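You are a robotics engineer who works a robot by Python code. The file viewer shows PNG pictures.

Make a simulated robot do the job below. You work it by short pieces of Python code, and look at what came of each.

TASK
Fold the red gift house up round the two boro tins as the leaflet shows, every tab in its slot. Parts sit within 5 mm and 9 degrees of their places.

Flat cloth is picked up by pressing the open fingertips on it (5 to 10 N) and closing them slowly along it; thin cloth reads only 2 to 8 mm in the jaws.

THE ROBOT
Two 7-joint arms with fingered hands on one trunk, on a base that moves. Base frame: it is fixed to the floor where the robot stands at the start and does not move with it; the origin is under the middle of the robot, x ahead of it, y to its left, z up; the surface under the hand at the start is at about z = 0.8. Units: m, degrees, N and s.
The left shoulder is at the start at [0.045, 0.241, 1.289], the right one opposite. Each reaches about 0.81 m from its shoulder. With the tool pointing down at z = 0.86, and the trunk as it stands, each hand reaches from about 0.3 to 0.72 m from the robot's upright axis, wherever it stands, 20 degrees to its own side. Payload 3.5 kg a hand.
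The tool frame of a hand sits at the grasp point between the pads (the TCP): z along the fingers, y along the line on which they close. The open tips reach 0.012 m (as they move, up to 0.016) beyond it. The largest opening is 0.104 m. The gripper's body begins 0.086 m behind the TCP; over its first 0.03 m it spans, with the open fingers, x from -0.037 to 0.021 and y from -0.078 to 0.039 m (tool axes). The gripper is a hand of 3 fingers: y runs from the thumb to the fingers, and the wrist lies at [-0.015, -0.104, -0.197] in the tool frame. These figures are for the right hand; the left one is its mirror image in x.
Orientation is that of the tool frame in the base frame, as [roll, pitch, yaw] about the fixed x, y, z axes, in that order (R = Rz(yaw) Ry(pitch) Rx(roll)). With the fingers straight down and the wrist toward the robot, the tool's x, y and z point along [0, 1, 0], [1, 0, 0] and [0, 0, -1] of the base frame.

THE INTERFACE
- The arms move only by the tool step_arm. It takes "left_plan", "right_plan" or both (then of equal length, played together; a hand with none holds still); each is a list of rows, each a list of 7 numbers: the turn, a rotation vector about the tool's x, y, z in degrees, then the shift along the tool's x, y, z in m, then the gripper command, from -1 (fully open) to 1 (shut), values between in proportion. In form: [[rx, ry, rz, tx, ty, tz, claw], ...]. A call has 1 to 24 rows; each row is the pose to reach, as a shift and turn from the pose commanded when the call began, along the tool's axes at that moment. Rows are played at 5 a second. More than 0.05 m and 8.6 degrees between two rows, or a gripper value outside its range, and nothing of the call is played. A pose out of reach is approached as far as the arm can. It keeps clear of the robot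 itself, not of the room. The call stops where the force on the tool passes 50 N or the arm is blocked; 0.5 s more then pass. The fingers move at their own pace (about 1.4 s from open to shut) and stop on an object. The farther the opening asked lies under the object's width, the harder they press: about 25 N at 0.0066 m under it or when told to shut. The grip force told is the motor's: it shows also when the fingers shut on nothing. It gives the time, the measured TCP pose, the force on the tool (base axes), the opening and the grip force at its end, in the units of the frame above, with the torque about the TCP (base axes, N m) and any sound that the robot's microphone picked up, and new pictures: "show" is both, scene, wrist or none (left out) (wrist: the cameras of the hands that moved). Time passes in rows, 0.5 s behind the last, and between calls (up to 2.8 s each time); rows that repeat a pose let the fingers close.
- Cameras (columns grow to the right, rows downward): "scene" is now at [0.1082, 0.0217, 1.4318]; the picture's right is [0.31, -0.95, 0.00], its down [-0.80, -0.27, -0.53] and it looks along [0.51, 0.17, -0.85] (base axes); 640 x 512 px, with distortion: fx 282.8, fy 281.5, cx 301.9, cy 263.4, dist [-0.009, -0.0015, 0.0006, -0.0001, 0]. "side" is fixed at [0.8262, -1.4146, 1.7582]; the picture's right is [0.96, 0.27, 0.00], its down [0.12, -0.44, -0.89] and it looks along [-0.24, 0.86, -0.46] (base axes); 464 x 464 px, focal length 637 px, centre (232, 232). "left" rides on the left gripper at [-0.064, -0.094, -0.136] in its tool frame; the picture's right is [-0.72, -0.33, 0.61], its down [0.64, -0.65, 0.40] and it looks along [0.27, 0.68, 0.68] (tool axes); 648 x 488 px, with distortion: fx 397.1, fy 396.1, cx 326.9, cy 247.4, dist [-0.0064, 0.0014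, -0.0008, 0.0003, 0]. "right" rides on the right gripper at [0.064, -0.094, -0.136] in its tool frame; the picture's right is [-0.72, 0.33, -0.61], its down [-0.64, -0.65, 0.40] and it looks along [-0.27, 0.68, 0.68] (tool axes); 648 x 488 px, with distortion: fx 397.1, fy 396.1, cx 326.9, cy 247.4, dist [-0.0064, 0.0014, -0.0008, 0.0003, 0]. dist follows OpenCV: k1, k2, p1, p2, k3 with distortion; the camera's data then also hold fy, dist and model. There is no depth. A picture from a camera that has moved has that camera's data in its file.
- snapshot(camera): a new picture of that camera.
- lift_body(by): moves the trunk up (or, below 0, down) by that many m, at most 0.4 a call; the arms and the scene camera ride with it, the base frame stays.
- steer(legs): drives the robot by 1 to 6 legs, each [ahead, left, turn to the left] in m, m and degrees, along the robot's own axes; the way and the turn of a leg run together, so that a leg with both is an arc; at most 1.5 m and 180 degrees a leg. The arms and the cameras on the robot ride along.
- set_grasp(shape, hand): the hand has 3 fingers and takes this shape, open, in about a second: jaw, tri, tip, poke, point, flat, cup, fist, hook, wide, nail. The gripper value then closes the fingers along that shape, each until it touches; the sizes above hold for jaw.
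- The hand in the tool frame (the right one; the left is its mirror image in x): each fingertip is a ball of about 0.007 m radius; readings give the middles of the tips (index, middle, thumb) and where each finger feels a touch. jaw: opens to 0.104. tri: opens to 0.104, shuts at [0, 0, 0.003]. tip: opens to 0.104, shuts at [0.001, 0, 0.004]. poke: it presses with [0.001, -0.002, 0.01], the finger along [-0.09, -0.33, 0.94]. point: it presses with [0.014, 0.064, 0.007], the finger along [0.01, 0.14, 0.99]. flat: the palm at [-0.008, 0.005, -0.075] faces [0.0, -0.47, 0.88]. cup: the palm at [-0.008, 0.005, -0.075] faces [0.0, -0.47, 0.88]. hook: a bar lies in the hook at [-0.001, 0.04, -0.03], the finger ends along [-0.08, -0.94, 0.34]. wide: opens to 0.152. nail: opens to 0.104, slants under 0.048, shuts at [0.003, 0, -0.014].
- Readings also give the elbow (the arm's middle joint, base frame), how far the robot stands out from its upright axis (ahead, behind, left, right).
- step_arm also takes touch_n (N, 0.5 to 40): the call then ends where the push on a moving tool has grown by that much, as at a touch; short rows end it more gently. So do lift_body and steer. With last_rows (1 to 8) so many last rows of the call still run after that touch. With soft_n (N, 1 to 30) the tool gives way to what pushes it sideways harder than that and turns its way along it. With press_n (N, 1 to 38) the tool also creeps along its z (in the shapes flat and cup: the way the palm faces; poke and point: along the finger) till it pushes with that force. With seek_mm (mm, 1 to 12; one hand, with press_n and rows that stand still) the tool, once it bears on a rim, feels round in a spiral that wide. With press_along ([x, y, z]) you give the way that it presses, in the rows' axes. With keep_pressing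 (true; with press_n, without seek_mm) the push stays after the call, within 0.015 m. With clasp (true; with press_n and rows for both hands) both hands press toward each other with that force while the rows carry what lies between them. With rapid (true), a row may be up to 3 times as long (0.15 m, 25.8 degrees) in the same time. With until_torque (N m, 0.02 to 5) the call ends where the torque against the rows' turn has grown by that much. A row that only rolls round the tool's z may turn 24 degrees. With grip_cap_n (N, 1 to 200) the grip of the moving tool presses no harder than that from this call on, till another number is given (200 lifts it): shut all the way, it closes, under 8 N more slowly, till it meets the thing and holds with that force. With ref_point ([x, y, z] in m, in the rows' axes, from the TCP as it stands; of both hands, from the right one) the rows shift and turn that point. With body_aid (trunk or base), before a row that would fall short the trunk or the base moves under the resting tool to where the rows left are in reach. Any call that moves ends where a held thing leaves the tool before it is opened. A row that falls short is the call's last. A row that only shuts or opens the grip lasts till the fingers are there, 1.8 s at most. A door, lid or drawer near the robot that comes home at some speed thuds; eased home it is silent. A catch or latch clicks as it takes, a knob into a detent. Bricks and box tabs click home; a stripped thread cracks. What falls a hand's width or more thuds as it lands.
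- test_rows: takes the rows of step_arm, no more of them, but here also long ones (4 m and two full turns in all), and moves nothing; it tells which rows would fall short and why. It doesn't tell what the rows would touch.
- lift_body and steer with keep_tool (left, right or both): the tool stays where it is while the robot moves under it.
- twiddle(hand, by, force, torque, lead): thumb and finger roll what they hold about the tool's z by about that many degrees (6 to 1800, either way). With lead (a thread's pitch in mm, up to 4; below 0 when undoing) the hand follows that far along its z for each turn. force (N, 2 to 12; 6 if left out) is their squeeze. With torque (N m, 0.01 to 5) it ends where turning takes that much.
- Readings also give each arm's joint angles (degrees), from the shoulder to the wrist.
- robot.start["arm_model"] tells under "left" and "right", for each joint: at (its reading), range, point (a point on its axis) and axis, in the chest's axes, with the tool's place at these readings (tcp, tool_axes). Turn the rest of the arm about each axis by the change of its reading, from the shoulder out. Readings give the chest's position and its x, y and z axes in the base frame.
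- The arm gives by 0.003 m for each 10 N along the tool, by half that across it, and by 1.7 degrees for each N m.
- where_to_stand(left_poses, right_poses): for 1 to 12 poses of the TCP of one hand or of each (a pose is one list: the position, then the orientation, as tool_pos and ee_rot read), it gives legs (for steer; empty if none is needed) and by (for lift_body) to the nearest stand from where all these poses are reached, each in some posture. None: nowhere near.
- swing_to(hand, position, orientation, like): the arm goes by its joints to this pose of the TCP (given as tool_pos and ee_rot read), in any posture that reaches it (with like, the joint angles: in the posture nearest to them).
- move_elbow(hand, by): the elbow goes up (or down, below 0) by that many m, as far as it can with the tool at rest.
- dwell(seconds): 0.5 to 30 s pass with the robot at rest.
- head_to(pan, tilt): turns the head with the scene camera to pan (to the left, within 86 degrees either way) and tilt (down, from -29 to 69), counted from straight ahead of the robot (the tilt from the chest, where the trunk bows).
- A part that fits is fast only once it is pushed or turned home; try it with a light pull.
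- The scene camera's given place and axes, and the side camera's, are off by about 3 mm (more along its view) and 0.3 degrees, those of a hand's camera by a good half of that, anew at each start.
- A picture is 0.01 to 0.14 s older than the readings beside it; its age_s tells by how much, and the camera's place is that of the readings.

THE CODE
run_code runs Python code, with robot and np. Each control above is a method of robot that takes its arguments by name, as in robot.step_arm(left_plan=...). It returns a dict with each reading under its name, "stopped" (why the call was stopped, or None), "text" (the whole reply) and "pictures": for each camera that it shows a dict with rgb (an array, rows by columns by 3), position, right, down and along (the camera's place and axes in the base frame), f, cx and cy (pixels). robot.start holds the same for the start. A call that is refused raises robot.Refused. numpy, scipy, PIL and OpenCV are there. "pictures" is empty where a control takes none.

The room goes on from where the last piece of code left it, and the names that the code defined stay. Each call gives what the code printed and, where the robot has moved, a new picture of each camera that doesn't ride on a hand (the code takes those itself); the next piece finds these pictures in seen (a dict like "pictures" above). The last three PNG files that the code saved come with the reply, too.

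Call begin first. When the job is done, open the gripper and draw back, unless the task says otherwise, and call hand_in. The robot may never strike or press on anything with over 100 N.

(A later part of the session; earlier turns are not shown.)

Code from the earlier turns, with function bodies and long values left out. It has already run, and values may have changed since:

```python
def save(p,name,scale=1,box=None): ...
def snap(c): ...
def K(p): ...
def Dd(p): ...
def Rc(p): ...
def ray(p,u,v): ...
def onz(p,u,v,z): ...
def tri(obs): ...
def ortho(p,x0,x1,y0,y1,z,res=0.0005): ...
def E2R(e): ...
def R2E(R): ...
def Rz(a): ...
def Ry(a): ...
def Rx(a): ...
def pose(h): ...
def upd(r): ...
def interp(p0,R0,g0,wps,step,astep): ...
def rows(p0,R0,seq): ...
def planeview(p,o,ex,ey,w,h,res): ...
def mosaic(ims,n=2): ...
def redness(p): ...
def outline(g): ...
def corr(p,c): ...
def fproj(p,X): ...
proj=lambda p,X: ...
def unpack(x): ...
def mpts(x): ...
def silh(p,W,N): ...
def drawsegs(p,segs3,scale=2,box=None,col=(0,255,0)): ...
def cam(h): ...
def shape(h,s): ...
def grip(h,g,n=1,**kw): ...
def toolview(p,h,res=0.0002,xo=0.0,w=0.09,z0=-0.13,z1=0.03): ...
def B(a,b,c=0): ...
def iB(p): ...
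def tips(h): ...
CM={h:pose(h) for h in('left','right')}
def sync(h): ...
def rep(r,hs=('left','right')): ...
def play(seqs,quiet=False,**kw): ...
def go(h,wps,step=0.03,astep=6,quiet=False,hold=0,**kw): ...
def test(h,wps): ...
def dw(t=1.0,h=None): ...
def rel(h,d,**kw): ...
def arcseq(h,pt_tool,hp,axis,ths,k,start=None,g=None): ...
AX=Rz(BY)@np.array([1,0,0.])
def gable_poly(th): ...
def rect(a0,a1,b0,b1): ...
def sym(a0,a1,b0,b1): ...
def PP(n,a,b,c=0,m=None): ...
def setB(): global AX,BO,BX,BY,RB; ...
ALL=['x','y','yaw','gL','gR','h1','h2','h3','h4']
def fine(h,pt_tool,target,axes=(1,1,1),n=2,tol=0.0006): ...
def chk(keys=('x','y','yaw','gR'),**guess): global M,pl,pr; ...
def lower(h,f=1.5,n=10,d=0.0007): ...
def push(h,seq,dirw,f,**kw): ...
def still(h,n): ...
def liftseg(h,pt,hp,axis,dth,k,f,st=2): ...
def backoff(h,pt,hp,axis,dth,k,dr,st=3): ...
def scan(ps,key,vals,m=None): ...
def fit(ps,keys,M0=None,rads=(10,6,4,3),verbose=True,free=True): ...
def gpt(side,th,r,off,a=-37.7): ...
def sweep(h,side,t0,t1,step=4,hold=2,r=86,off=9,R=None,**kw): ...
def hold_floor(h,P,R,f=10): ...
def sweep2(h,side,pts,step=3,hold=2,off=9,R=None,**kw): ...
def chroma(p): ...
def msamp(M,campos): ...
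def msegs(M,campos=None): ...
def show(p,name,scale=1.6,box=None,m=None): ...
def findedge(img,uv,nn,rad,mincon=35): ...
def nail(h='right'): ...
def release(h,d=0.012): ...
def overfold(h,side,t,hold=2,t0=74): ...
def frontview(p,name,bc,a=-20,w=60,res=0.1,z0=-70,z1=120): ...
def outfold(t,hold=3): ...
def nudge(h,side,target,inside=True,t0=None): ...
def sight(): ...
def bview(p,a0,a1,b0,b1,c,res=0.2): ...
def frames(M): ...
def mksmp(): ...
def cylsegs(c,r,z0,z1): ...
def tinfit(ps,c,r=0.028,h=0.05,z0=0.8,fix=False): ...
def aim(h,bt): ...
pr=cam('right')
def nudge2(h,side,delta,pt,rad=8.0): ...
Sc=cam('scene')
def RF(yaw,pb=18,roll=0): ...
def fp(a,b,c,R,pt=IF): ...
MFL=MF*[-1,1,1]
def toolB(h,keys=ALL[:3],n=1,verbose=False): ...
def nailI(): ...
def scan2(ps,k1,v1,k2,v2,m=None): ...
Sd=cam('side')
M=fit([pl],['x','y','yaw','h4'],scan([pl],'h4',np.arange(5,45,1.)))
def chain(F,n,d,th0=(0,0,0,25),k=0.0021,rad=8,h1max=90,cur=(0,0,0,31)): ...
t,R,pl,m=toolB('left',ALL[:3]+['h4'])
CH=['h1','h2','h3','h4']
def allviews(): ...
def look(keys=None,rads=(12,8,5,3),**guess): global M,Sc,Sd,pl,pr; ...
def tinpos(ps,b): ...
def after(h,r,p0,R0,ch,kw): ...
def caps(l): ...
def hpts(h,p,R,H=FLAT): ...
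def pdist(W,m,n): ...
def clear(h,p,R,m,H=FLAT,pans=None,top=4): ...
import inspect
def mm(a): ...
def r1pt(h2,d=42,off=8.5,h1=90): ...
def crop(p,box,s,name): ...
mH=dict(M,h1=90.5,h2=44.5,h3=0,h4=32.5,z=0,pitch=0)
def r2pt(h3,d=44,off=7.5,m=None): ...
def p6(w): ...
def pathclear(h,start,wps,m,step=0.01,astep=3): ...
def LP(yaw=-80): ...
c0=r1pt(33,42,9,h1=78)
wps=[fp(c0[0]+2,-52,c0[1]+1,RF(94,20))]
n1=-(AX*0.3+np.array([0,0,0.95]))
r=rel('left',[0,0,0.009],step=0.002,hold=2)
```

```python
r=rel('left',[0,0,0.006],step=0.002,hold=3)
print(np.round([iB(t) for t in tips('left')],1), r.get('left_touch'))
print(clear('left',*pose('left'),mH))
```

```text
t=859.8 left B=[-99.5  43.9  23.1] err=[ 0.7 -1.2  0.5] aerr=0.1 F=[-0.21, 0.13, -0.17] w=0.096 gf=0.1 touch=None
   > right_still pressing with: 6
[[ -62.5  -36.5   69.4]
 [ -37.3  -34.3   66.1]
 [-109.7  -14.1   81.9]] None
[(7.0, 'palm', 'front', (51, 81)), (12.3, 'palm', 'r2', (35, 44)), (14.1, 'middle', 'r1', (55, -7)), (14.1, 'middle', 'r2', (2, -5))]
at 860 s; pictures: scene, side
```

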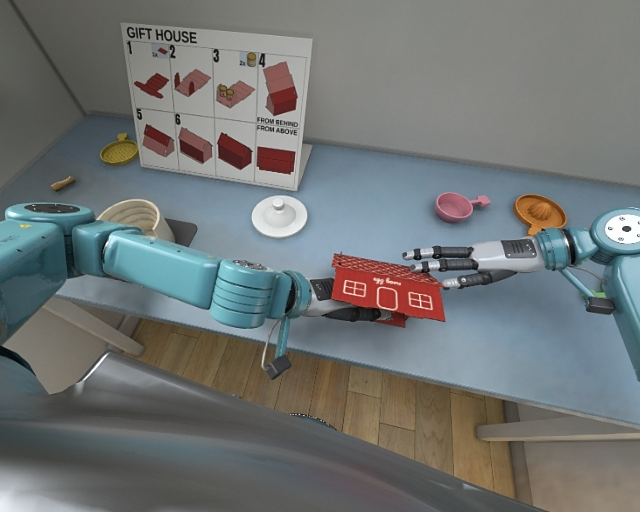

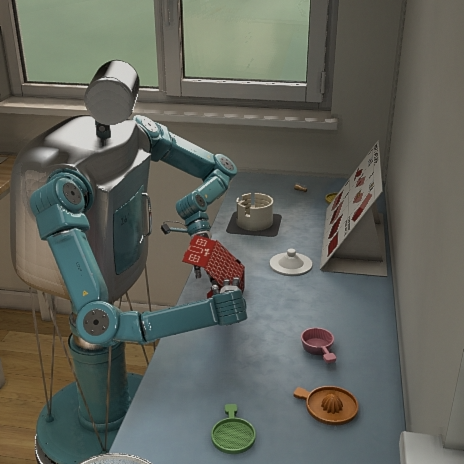

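```python
out=[fp(-70,5,67,RF(-63,13),MFL),fp(-100,45,68,RF(-75,14),MFL),fp(-103,110,75,RF(-85,16),MFL)]
test('left',out)
r=go('left',out,step=0.008,astep=3,hold=1);rep(r,'right')
look(keys=ALL[:3]+CH+['pitch','z','gL','gR'])
show(Sd,'a.png',4,(150,170,360,340)); show(pl,'b.png',1.8); show(pr,'c.png',3,(100,0,500,300))
```

```text
every row is in reach
left fingertips at the last pose, as now bent (base frame): [[0.322, 0.081, 0.877], [0.346, 0.074, 0.874], [0.285, 0.119, 0.887]]
 t=864.9 left B=[-118.8  204.4   25.9] err=[ 1.5  0.2 -0.7] aerr=0.1 F=[0.0, 0.3, 0.5] w=0.096 gf=0.0 touch=None
   > right_still pressing with: 6
 t=864.9 right B=[  -7.2 -135.3   35.8] err=[ 1.  -1.2  0.2] aerr=0.9 F=[2.5, 0.5, 5.7] w=0.0961 gf=0.0 touch=[[0.0149, 0.0954, -0.0221], None, None]
   > right_still pressing with: 6
fit {'x': 456.8, 'y': -21.8, 'yaw': 5.9, 'h1': 91.9, 'h2': 42.7, 'h3': -0.8, 'h4': 34.1, 'pitch': 0.5, 'z': -1.6, 'gL': 86.9, 'gR': 89.1} med 0.37 {'floor': 278, 'gL': 138, 'gR': 79, 'back': 106, 'r1': 167, 'r2': 220, 'front': 289}
at 865 s; pictures: scene, side, a.png, b.png, c.png
```

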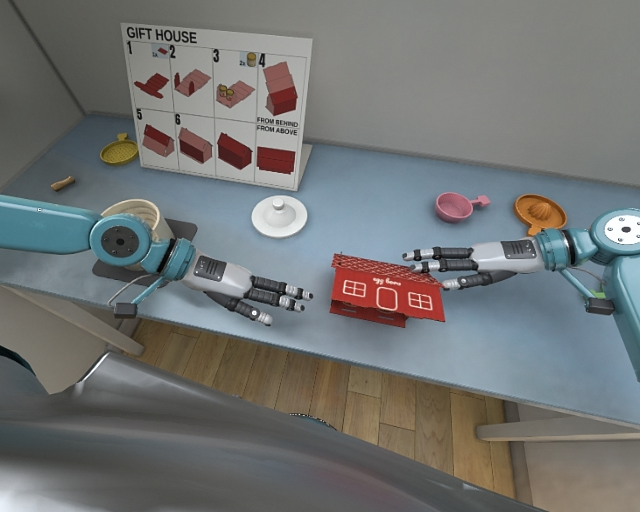

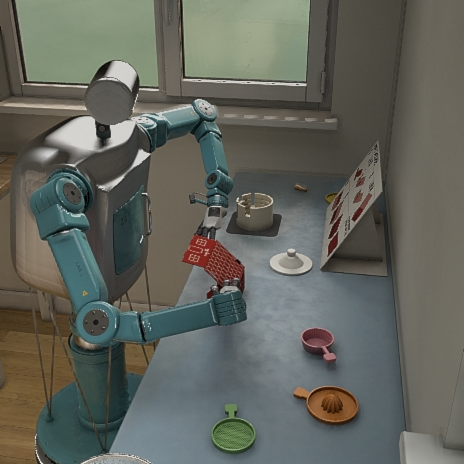

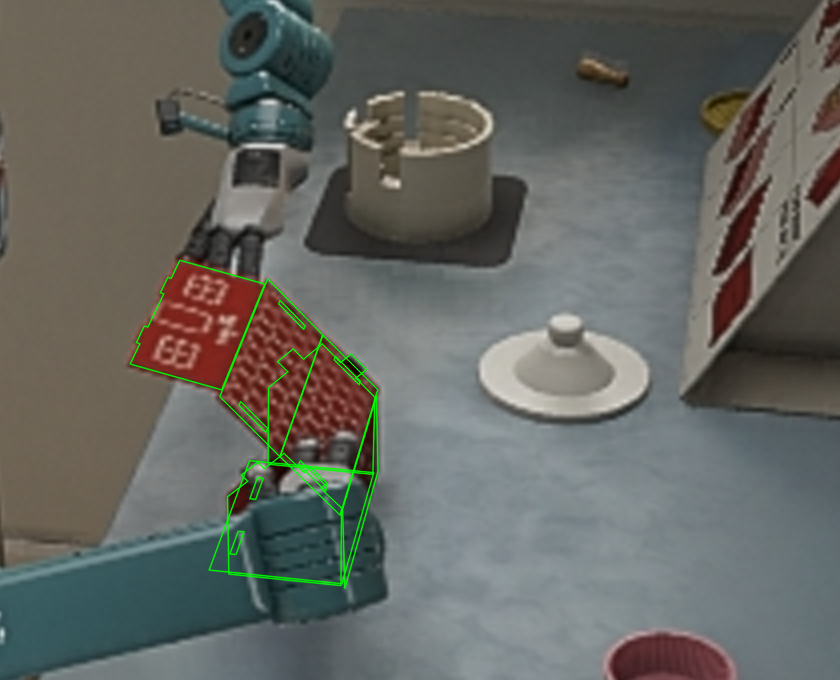

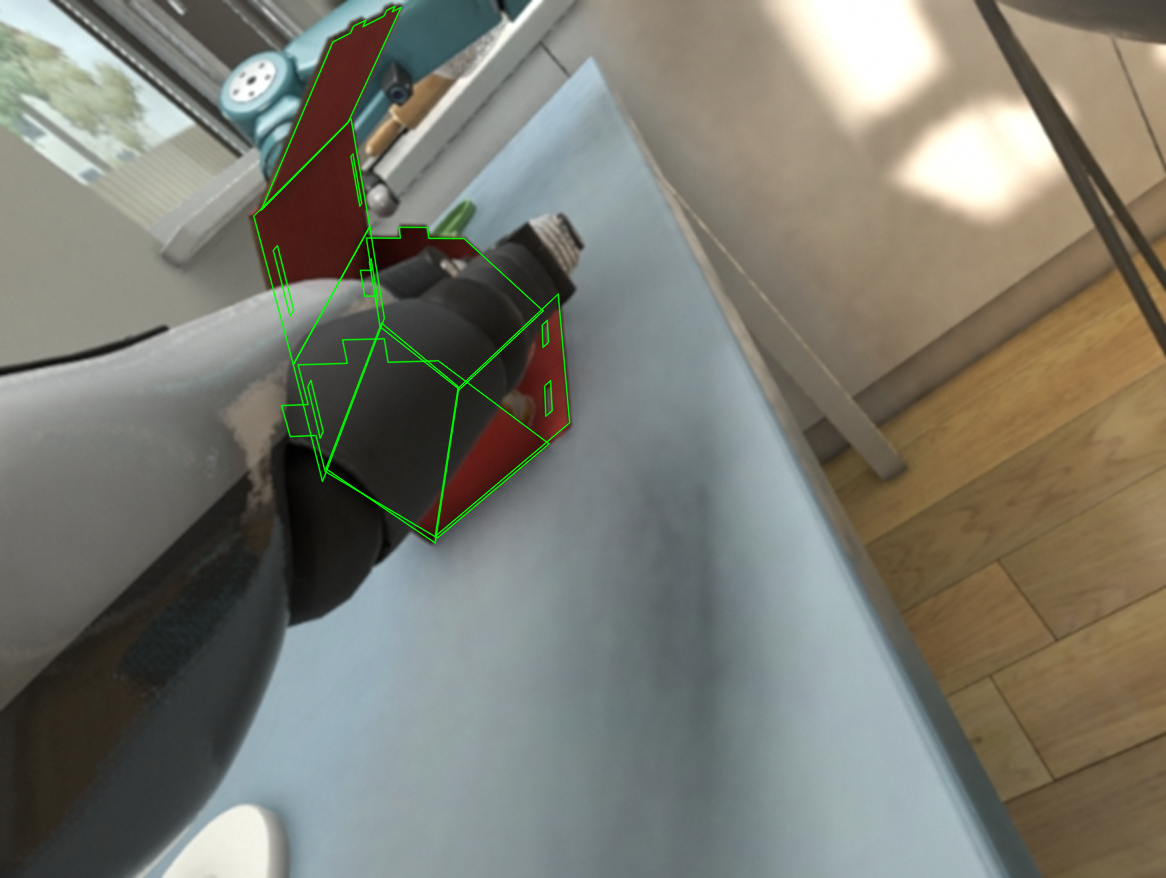

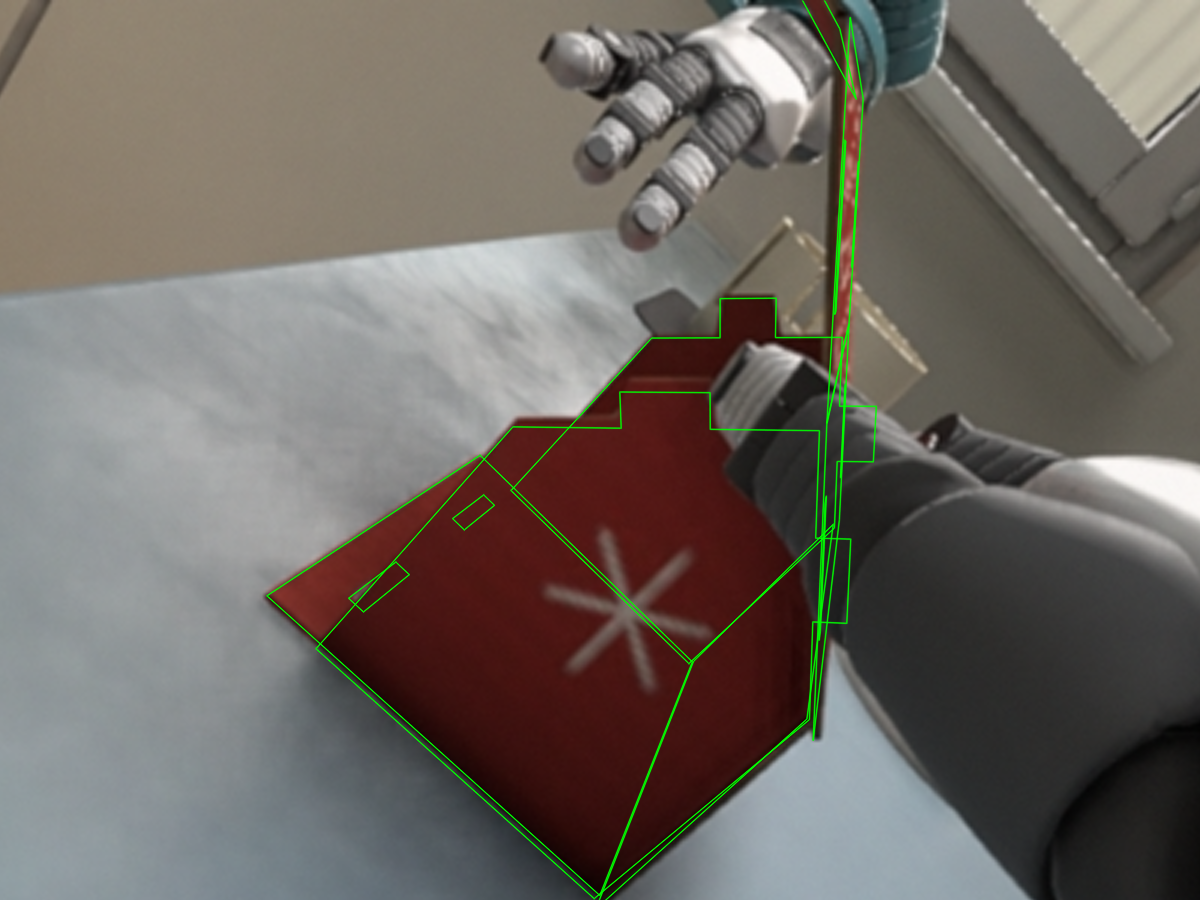

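```python
M.update(gL=90.3,gR=90.3,z=0,pitch=0);setB()
mH=dict(M,h1=90.5,h2=44.3,h3=0,h4=32.5)
out=[fp(-85,125,120,RF(-85,18,-15),MFL),fp(-60,115,165,RF(-82,18,-40),MFL),fp(-50,46,152,RF(-80,18,-50),MFL)]
st=pose('left')
for w in out:
    print(pathclear('left',st,[w],mH)); st=w
test('left',out+LP())
r=go('left',out,step=0.015,astep=5,hold=1);rep(r,'right')
print(np.round([iB(t) for t in tips('left')],1),np.round([iB(t) for t in tips('right')],1))
look(keys=ALL[:3]+CH)
show(Sd,'a.png',4,(150,170,360,340)); show(pl,'b.png',1.8); show(pr,'c.png',1.8)
```

```text
([((40.4, 'middle', 'r2', (45, 124)), 5)], 6)
([((31.6, 'middle', 'r2', (54, 118)), 4)], 9)
([((19.1, 'middle', 'r2', (44, 45)), 7)], 8)
every row is in reach
left fingertips at the last pose, as now bent (base frame): [[0.358, 0.008, 0.885], [0.38, 0.002, 0.873], [0.328, 0.045, 0.909]]
 t=868.0 left B=[-88.1 137.5 113.7] err=[ 0.1 -1.  -0.5] aerr=0.2 F=[-0.4, -0.6, 0.4] w=0.096 gf=0.1 touch=None
   > right_still pressing with: 6
 t=868.0 right B=[  -3.5 -135.    35.5] err=[ 0.8 -1.2 -0.1] aerr=0.7 F=[3.2, 0.8, 6.5] w=0.0961 gf=0.0 touch=[[0.0153, 0.0949, -0.0205], None, None]
   > right_still pressing with: 6
[[-62.   57.7 167.7]
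 [-49.2  43.1 151.1]
 [-71.6 106.1 188.9]] [[ -21.6  -55.5   92.7]
 [  -0.5  -42.6   92.1]
 [ -46.2 -101.2  100.2]]
fit {'x': 456.3, 'y': -22.3, 'yaw': 5.7, 'h1': 91.9, 'h2': 42.6, 'h3': -0.7, 'h4': 33.8} med 0.42 {'floor': 264, 'gL': 154, 'gR': 81, 'back': 114, 'r1': 158, 'r2': 202, 'front': 277}
at 868 s; pictures: scene, side, a.png, b.png, c.png
```

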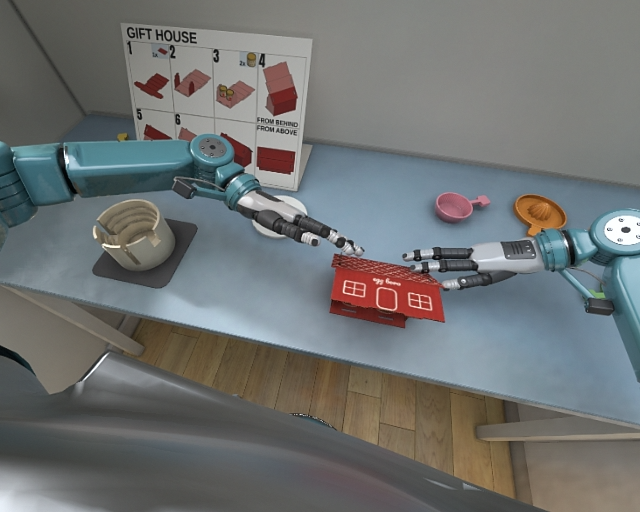

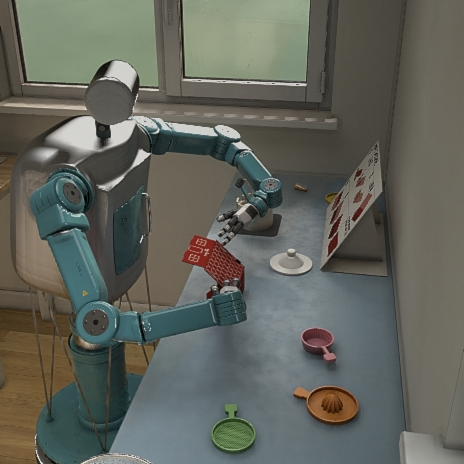

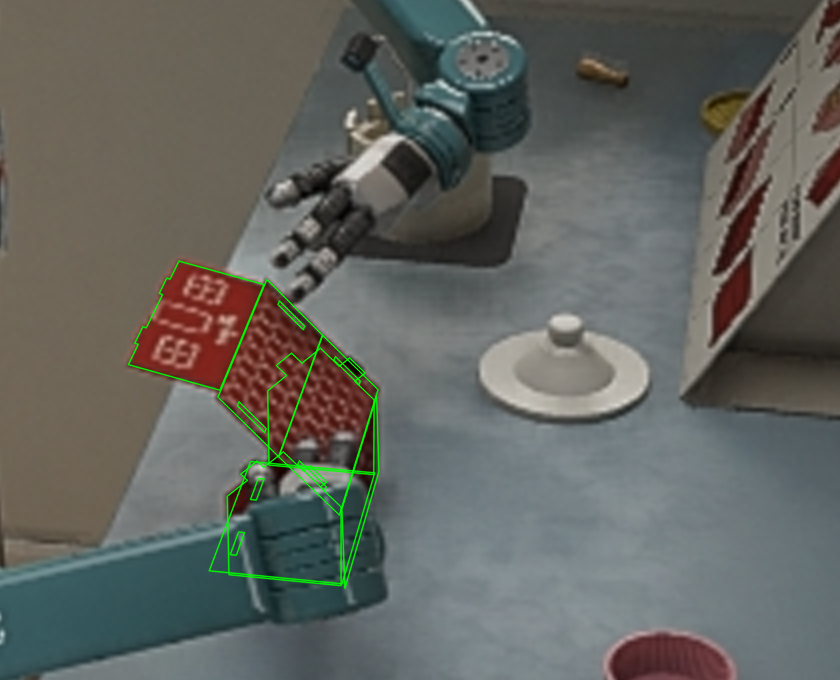

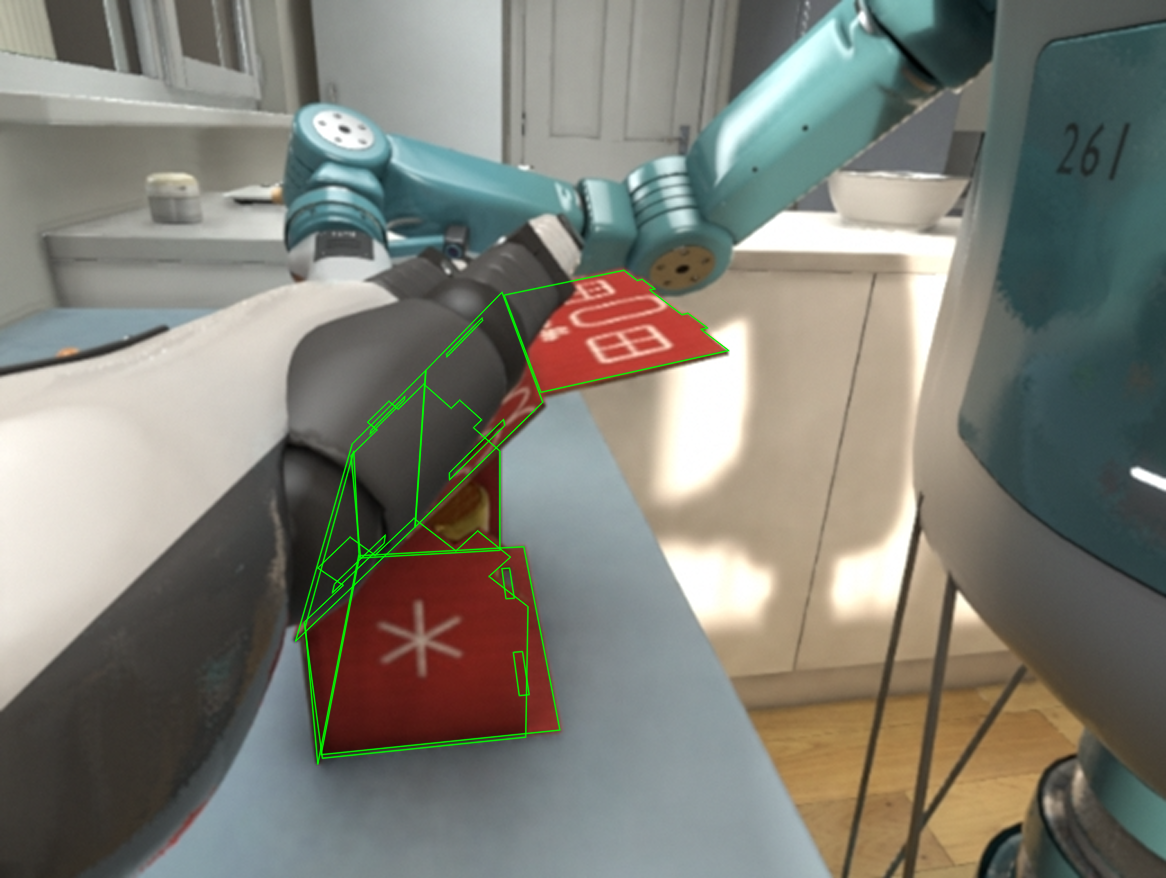

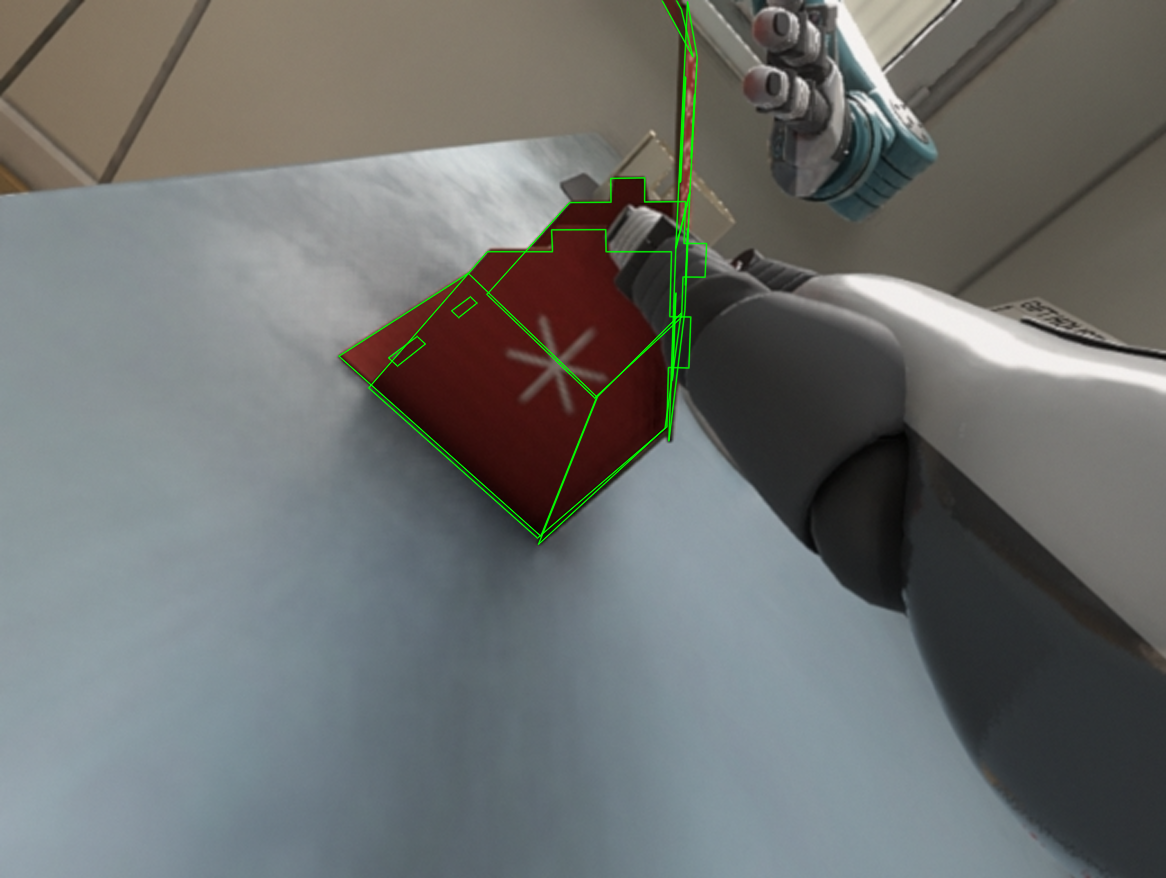

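```python
setB();mH=dict(M,h1=90.5,h2=44.3,h3=0,h4=32.5)
def LPh(h3,yaw=-80,dd=0):
    k=[0,20,45,70,90];f_=lambda v:np.interp(h3,k,v)
    c=r2pt(h3,f_([42,43,44,45,45])+dd,8.5)
    return fp(c[0],f_([46,44,40,36,34]),c[1],RF(yaw,f_([18,16,13,10,8]),f_([-50,-42,-32,-24,-20])),MFL)
wps=[LPh(h) for h in (-5,0,10,20,30,40,50)]
r=go('left',wps,step=0.003,astep=2,hold=2);rep(r,'right')
print(np.round([iB(t) for t in tips('left')],1),np.round([iB(t) for t in tips('right')],1))
look(keys=ALL[:3]+CH,h3=45)
show(Sd,'a.png',4,(150,170,360,340)); show(pl,'b.png',1.8); show(pr,'c.png',1.8)
```

```text
t=874.4 left B=[-117.   132.7   72. ] err=[ 1.1 -1.7  1.3] aerr=0.6 F=[0.3, 0.39, 2.19] w=0.096 gf=0.1 touch=[None, [0.013, 0.103, -0.0128], None]
   > right_still pressing with: 6
 t=874.4 right B=[  -3.6 -134.    31.9] err=[-0.3 -0.7 -3.7] aerr=0.5 F=[1.36, -0.04, 2.83] w=0.0961 gf=0.0 touch=[[0.0155, 0.095, -0.022], None, None]
   > right_still pressing with: 6
[[ -99.8   47.2  120.6]
 [ -83.    37.1  103.8]
 [-120.4   91.   143.9]] [[ -22.5  -55.    89.7]
 [  -1.   -41.4   88. ]
 [ -46.4 -100.2   96.5]]
fit {'x': 451.6, 'y': -24.3, 'yaw': 5.5, 'h1': 91.4, 'h2': 41.1, 'h3': 54.6, 'h4': 30.2} med 0.41 {'floor': 242, 'gL': 96, 'gR': 76, 'back': 117, 'r1': 114, 'r2': 209, 'front': 272}
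at 874 s; pictures: scene, side, a.png, b.png, c.png
```

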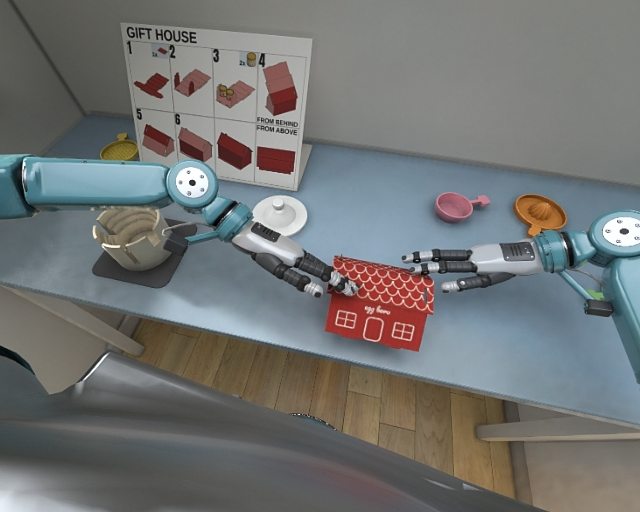

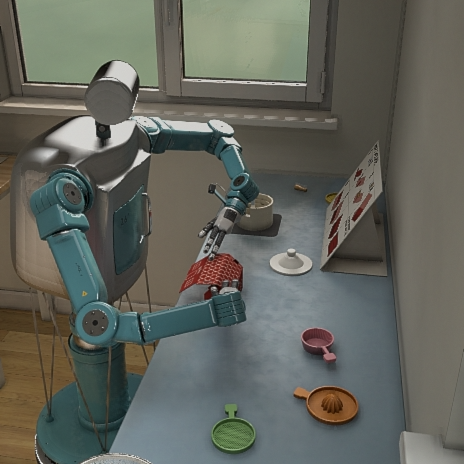

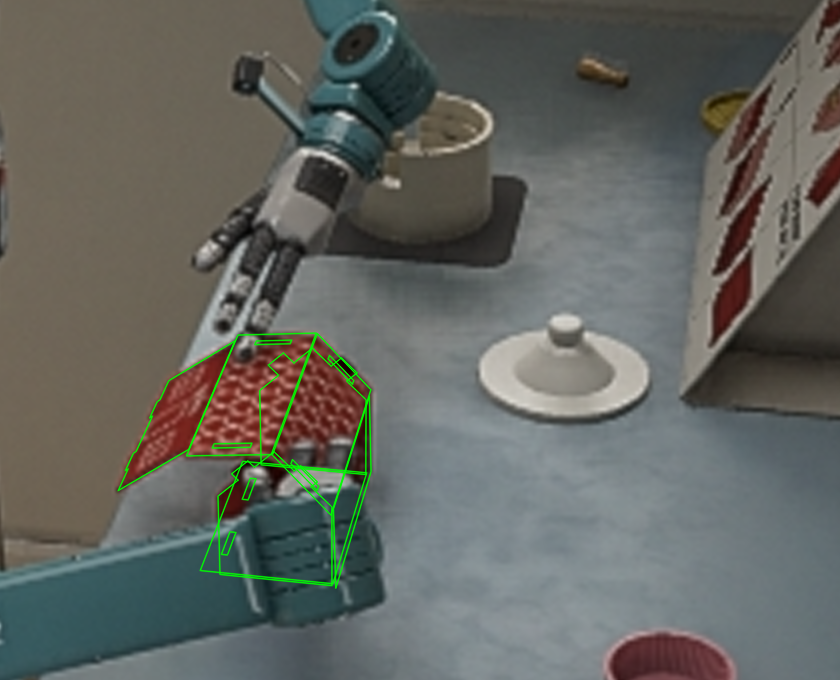

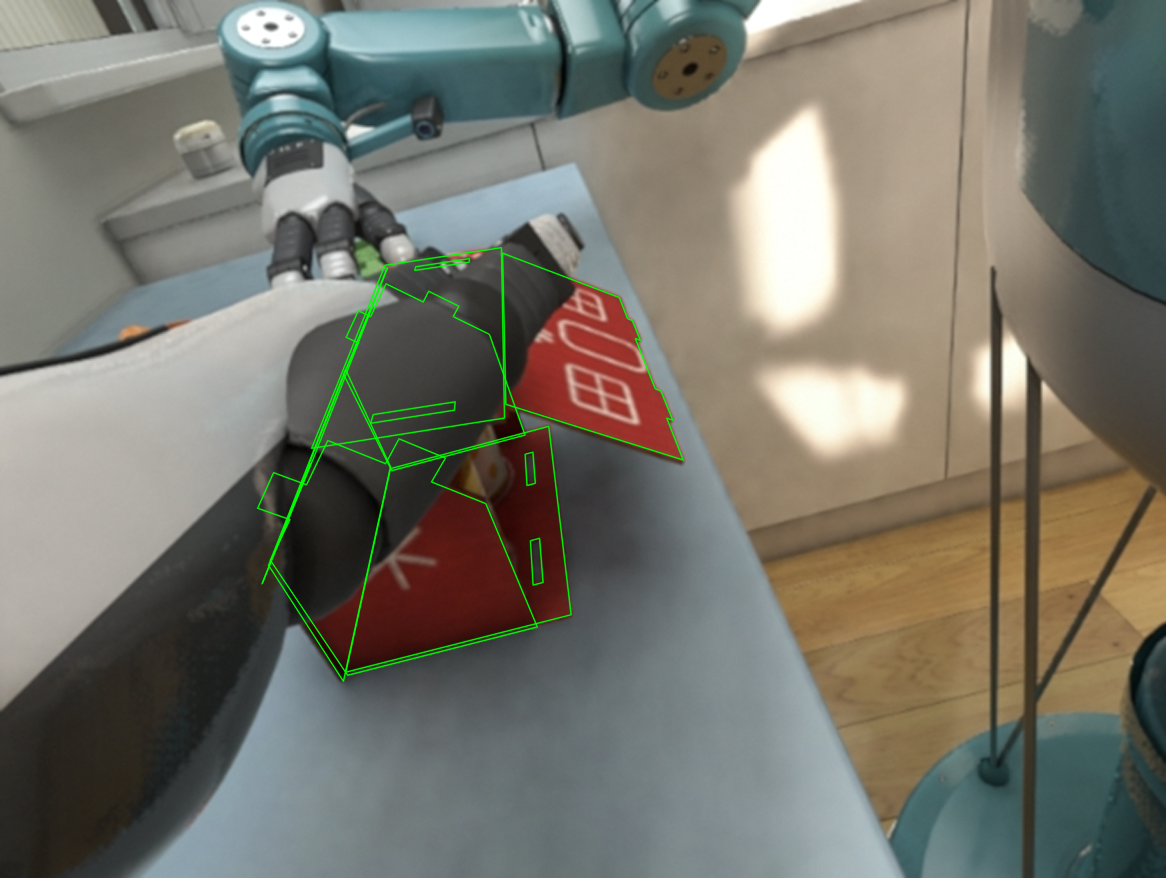

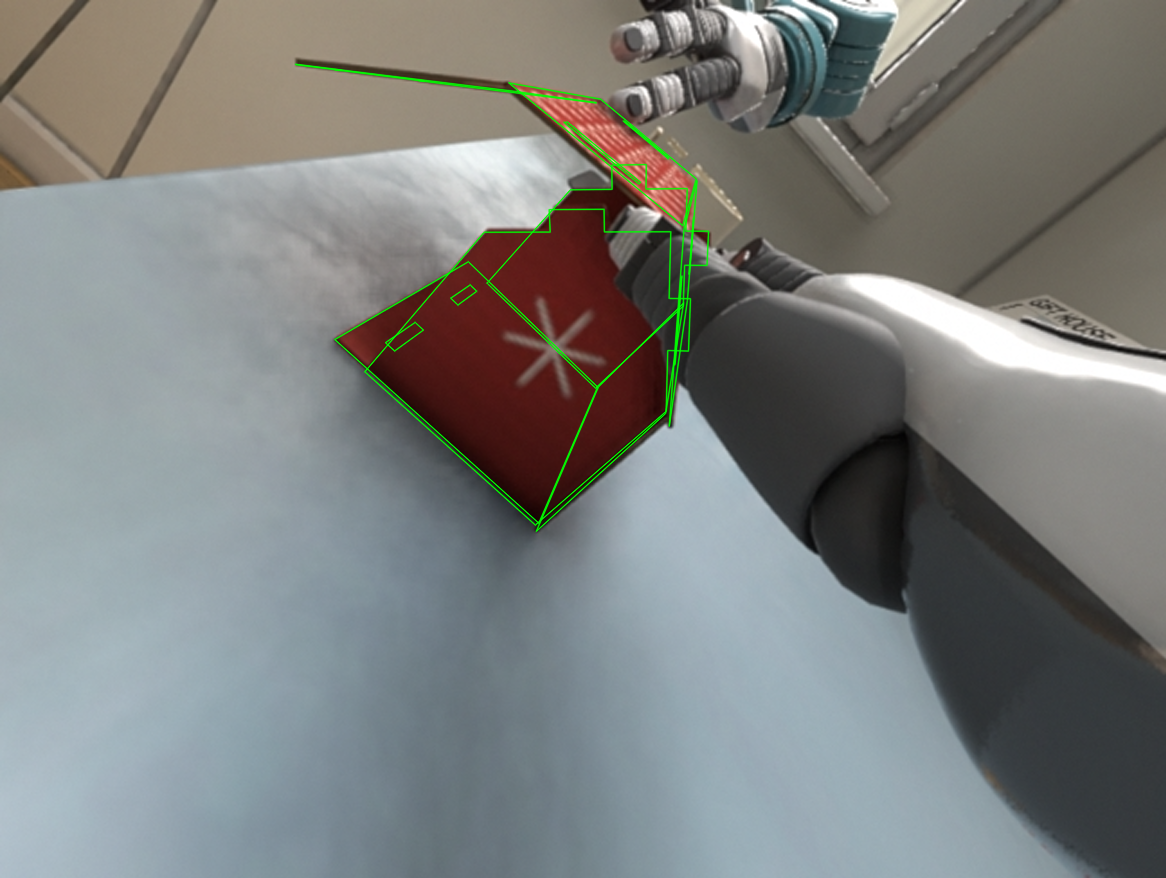

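```python
setB();mH=dict(M,h1=90.5,h2=44.3,h3=0,h4=32)
print(np.round([iB(t) for t in tips('left')],1),np.round([iB(t) for t in tips('right')],1), r2pt(52,42,7.5))
wps=[LPh(h,dd=dd) for h,dd in ((57,-2),(64,-1),(70,0),(76,0))]
r=go('left',wps,step=0.002,astep=2,hold=2,touch_n=3);rep(r,'right')
print(np.round([iB(t) for t in tips('left')],1),np.round([iB(t) for t in tips('right')],1))
look(keys=ALL[:3]+CH,h3=75,h2=43)
show(Sd,'a.png',4,(150,190,360,360)); crop(Sc,(310,230,460,360),6,'b.png'); show(pr,'c.png',3,(100,0,500,300))
```

```text
[[ -95.1   48.4  120.6]
 [ -78.2   38.4  103.8]
 [-115.8   92.2  143.9]] [[-17.4 -53.5  89.7]
 [  4.  -39.8  88. ]
 [-41.2 -98.7  96.5]] [-80.4903 103.0112]
 t=877.8 left B=[-113.   132.3   54.1] err=[1.8 0.2 1. ] aerr=0.1 F=[-0.3, -0.63, 1.82] w=0.096 gf=0.0 touch=[None, [0.0155, 0.1033, -0.0136], None]
   > right_still pressing with: 6
 t=877.8 right B=[   0.7 -133.1   29.8] err=[-1.2 -1.3 -5.8] aerr=0.7 F=[1.96, 0.64, 4.27] w=0.0961 gf=0.1 touch=[[0.0149, 0.0956, -0.0219], None, None]
   > right_still pressing with: 6
[[ -98.8   43.4   97.3]
 [ -80.1   36.5   83.1]
 [-123.4   84.7  121.5]] [[-18.1 -54.2  87.9]
 [  3.4 -40.6  86.2]
 [-42.  -99.4  94.6]]
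fit {'x': 451.3, 'y': -27.4, 'yaw': 4.5, 'h1': 91.4, 'h2': 40.4, 'h3': 80.6, 'h4': 29.2} med 0.44 {'floor': 190, 'gL': 112, 'gR': 84, 'back': 83, 'r1': 114, 'r2': 235, 'front': 253}
at 878 s; pictures: scene, side, a.png, b.png, c.png
```

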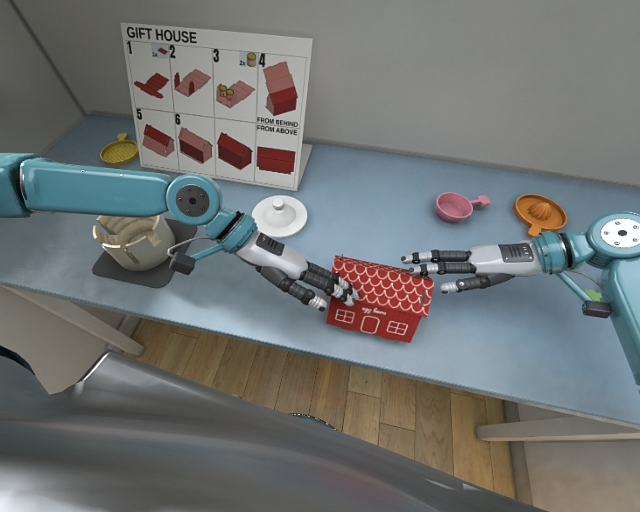

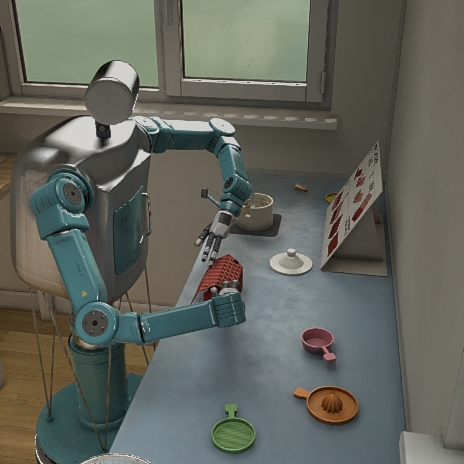

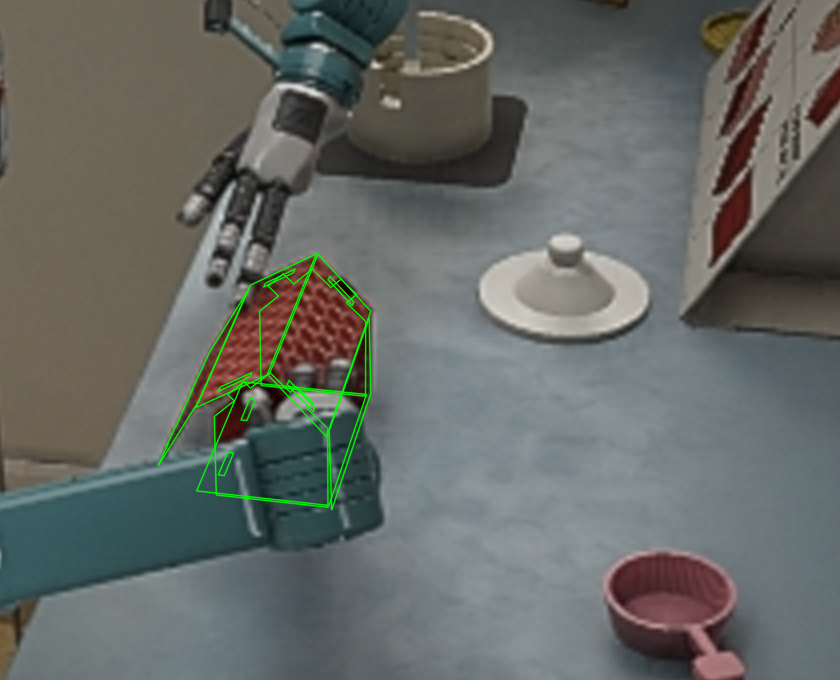

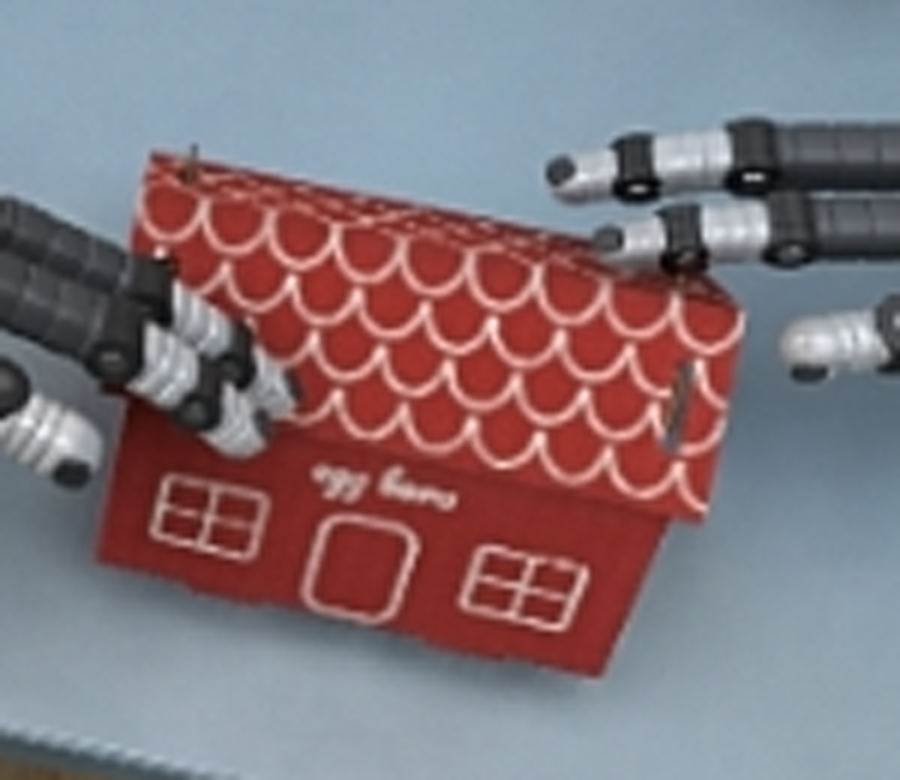

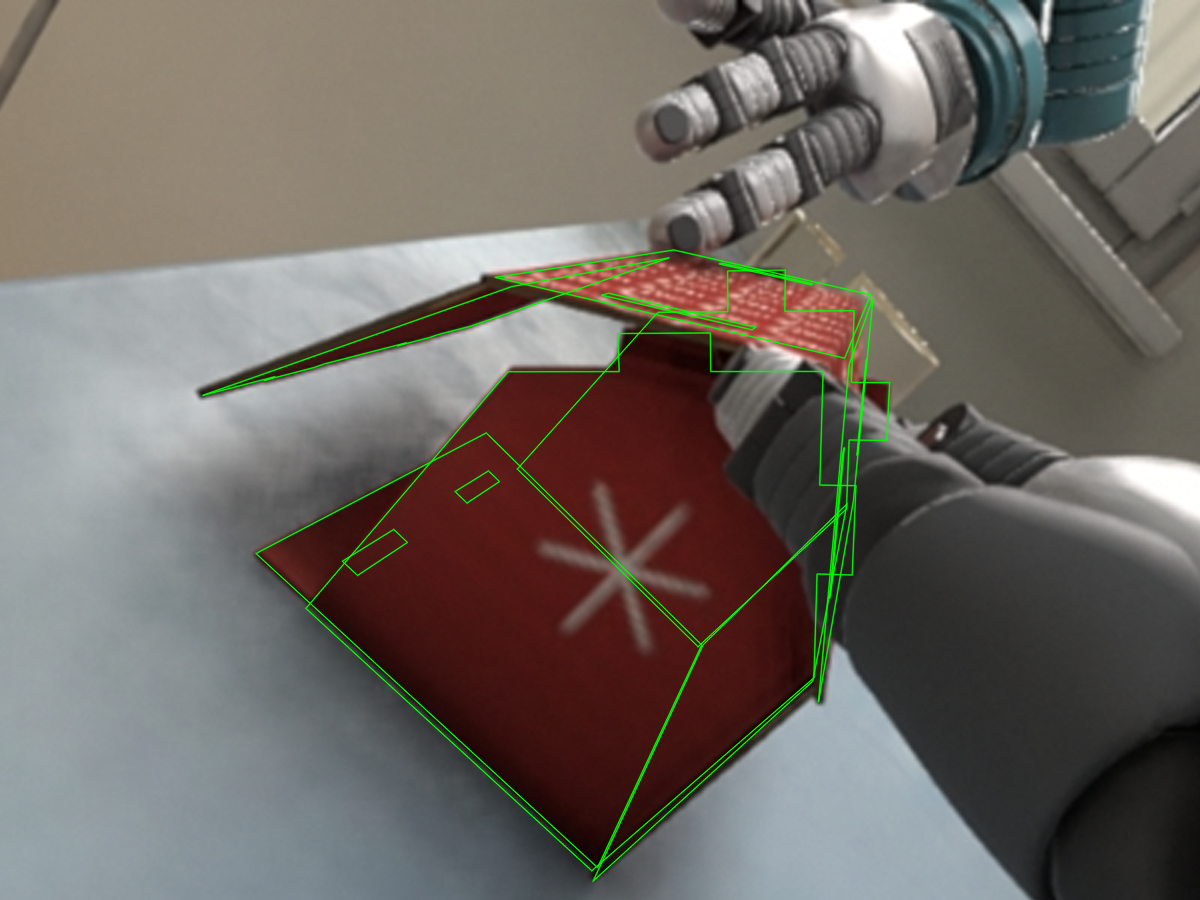

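```python
setB();mH=dict(M,h1=90.5,h2=44.3,h3=0,h4=32)
print(np.round([iB(t) for t in tips('left')],1),np.round([iB(t) for t in tips('right')],1), r2pt(77,45,7.5))
wps=[LPh(h,dd=dd) for h,dd in ((82,0),(88,0),(94,0),(98,0))]
r=go('left',wps,step=0.0012,astep=2,hold=2,touch_n=3);rep(r,'right')
print(np.round([iB(t) for t in tips('left')],1),np.round([iB(t) for t in tips('right')],1))
look(keys=ALL[:3]+CH,h3=90,h2=43)
show(Sd,'a.png',4,(150,190,360,360)); crop(Sc,(310,230,460,360),6,'b.png'); show(pr,'c.png',3,(100,0,500,300))
```

```text
[[ -99.1   44.7   97.3]
 [ -80.2   38.1   83.1]
 [-124.4   85.5  121.5]] [[-16.6 -51.5  87.9]
 [  4.6 -37.5  86.2]
 [-39.7 -97.1  94.6]] [-80.0951  83.1981]
STOP: stopped in row 16 (left hand): the force on the tool changed by as much as was asked; the commanded pose now lies on the row's line, as far along as the tool got
 t=881.5 left B=[-104.8  129.4   42.8] err=[ 1.7 -2.2  1.4] aerr=1.1 F=[-2.1, -0.5, 4.3] w=0.096 gf=0.0 touch=[None, [0.0151, 0.105, -0.0158], None]
   > right_still pressing with: 6
STOP: stopped in row 16 (left hand): the force on the tool changed by as much as was asked; the commanded pose now lies on the row's line, as far along as the tool got
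 t=881.5 right B=[   4.1 -130.3   30. ] err=[-0.7 -1.7 -5.6] aerr=0.8 F=[2.6, 0.4, 5.0] w=0.0961 gf=0.1 touch=[[0.0146, 0.0954, -0.0209], None, None]
   > right_still pressing with: 6
[[ -92.5   39.7   85.2]
 [ -73.1   31.7   72.4]
 [-118.5   80.5  108.7]] [[-16.1 -50.8  86.7]
 [  5.2 -37.8  86.4]
 [-39.1 -97.4  94.8]]
fit {'x': 449.9, 'y': -26.2, 'yaw': 3.7, 'h1': 89.5, 'h2': 42.9, 'h3': 92.1, 'h4': 31.3} med 0.49 {'floor': 190, 'gL': 109, 'gR': 74, 'back': 102, 'r1': 160, 'r2': 238, 'front': 251}
at 882 s; pictures: scene, side, a.png, b.png, c.png
```

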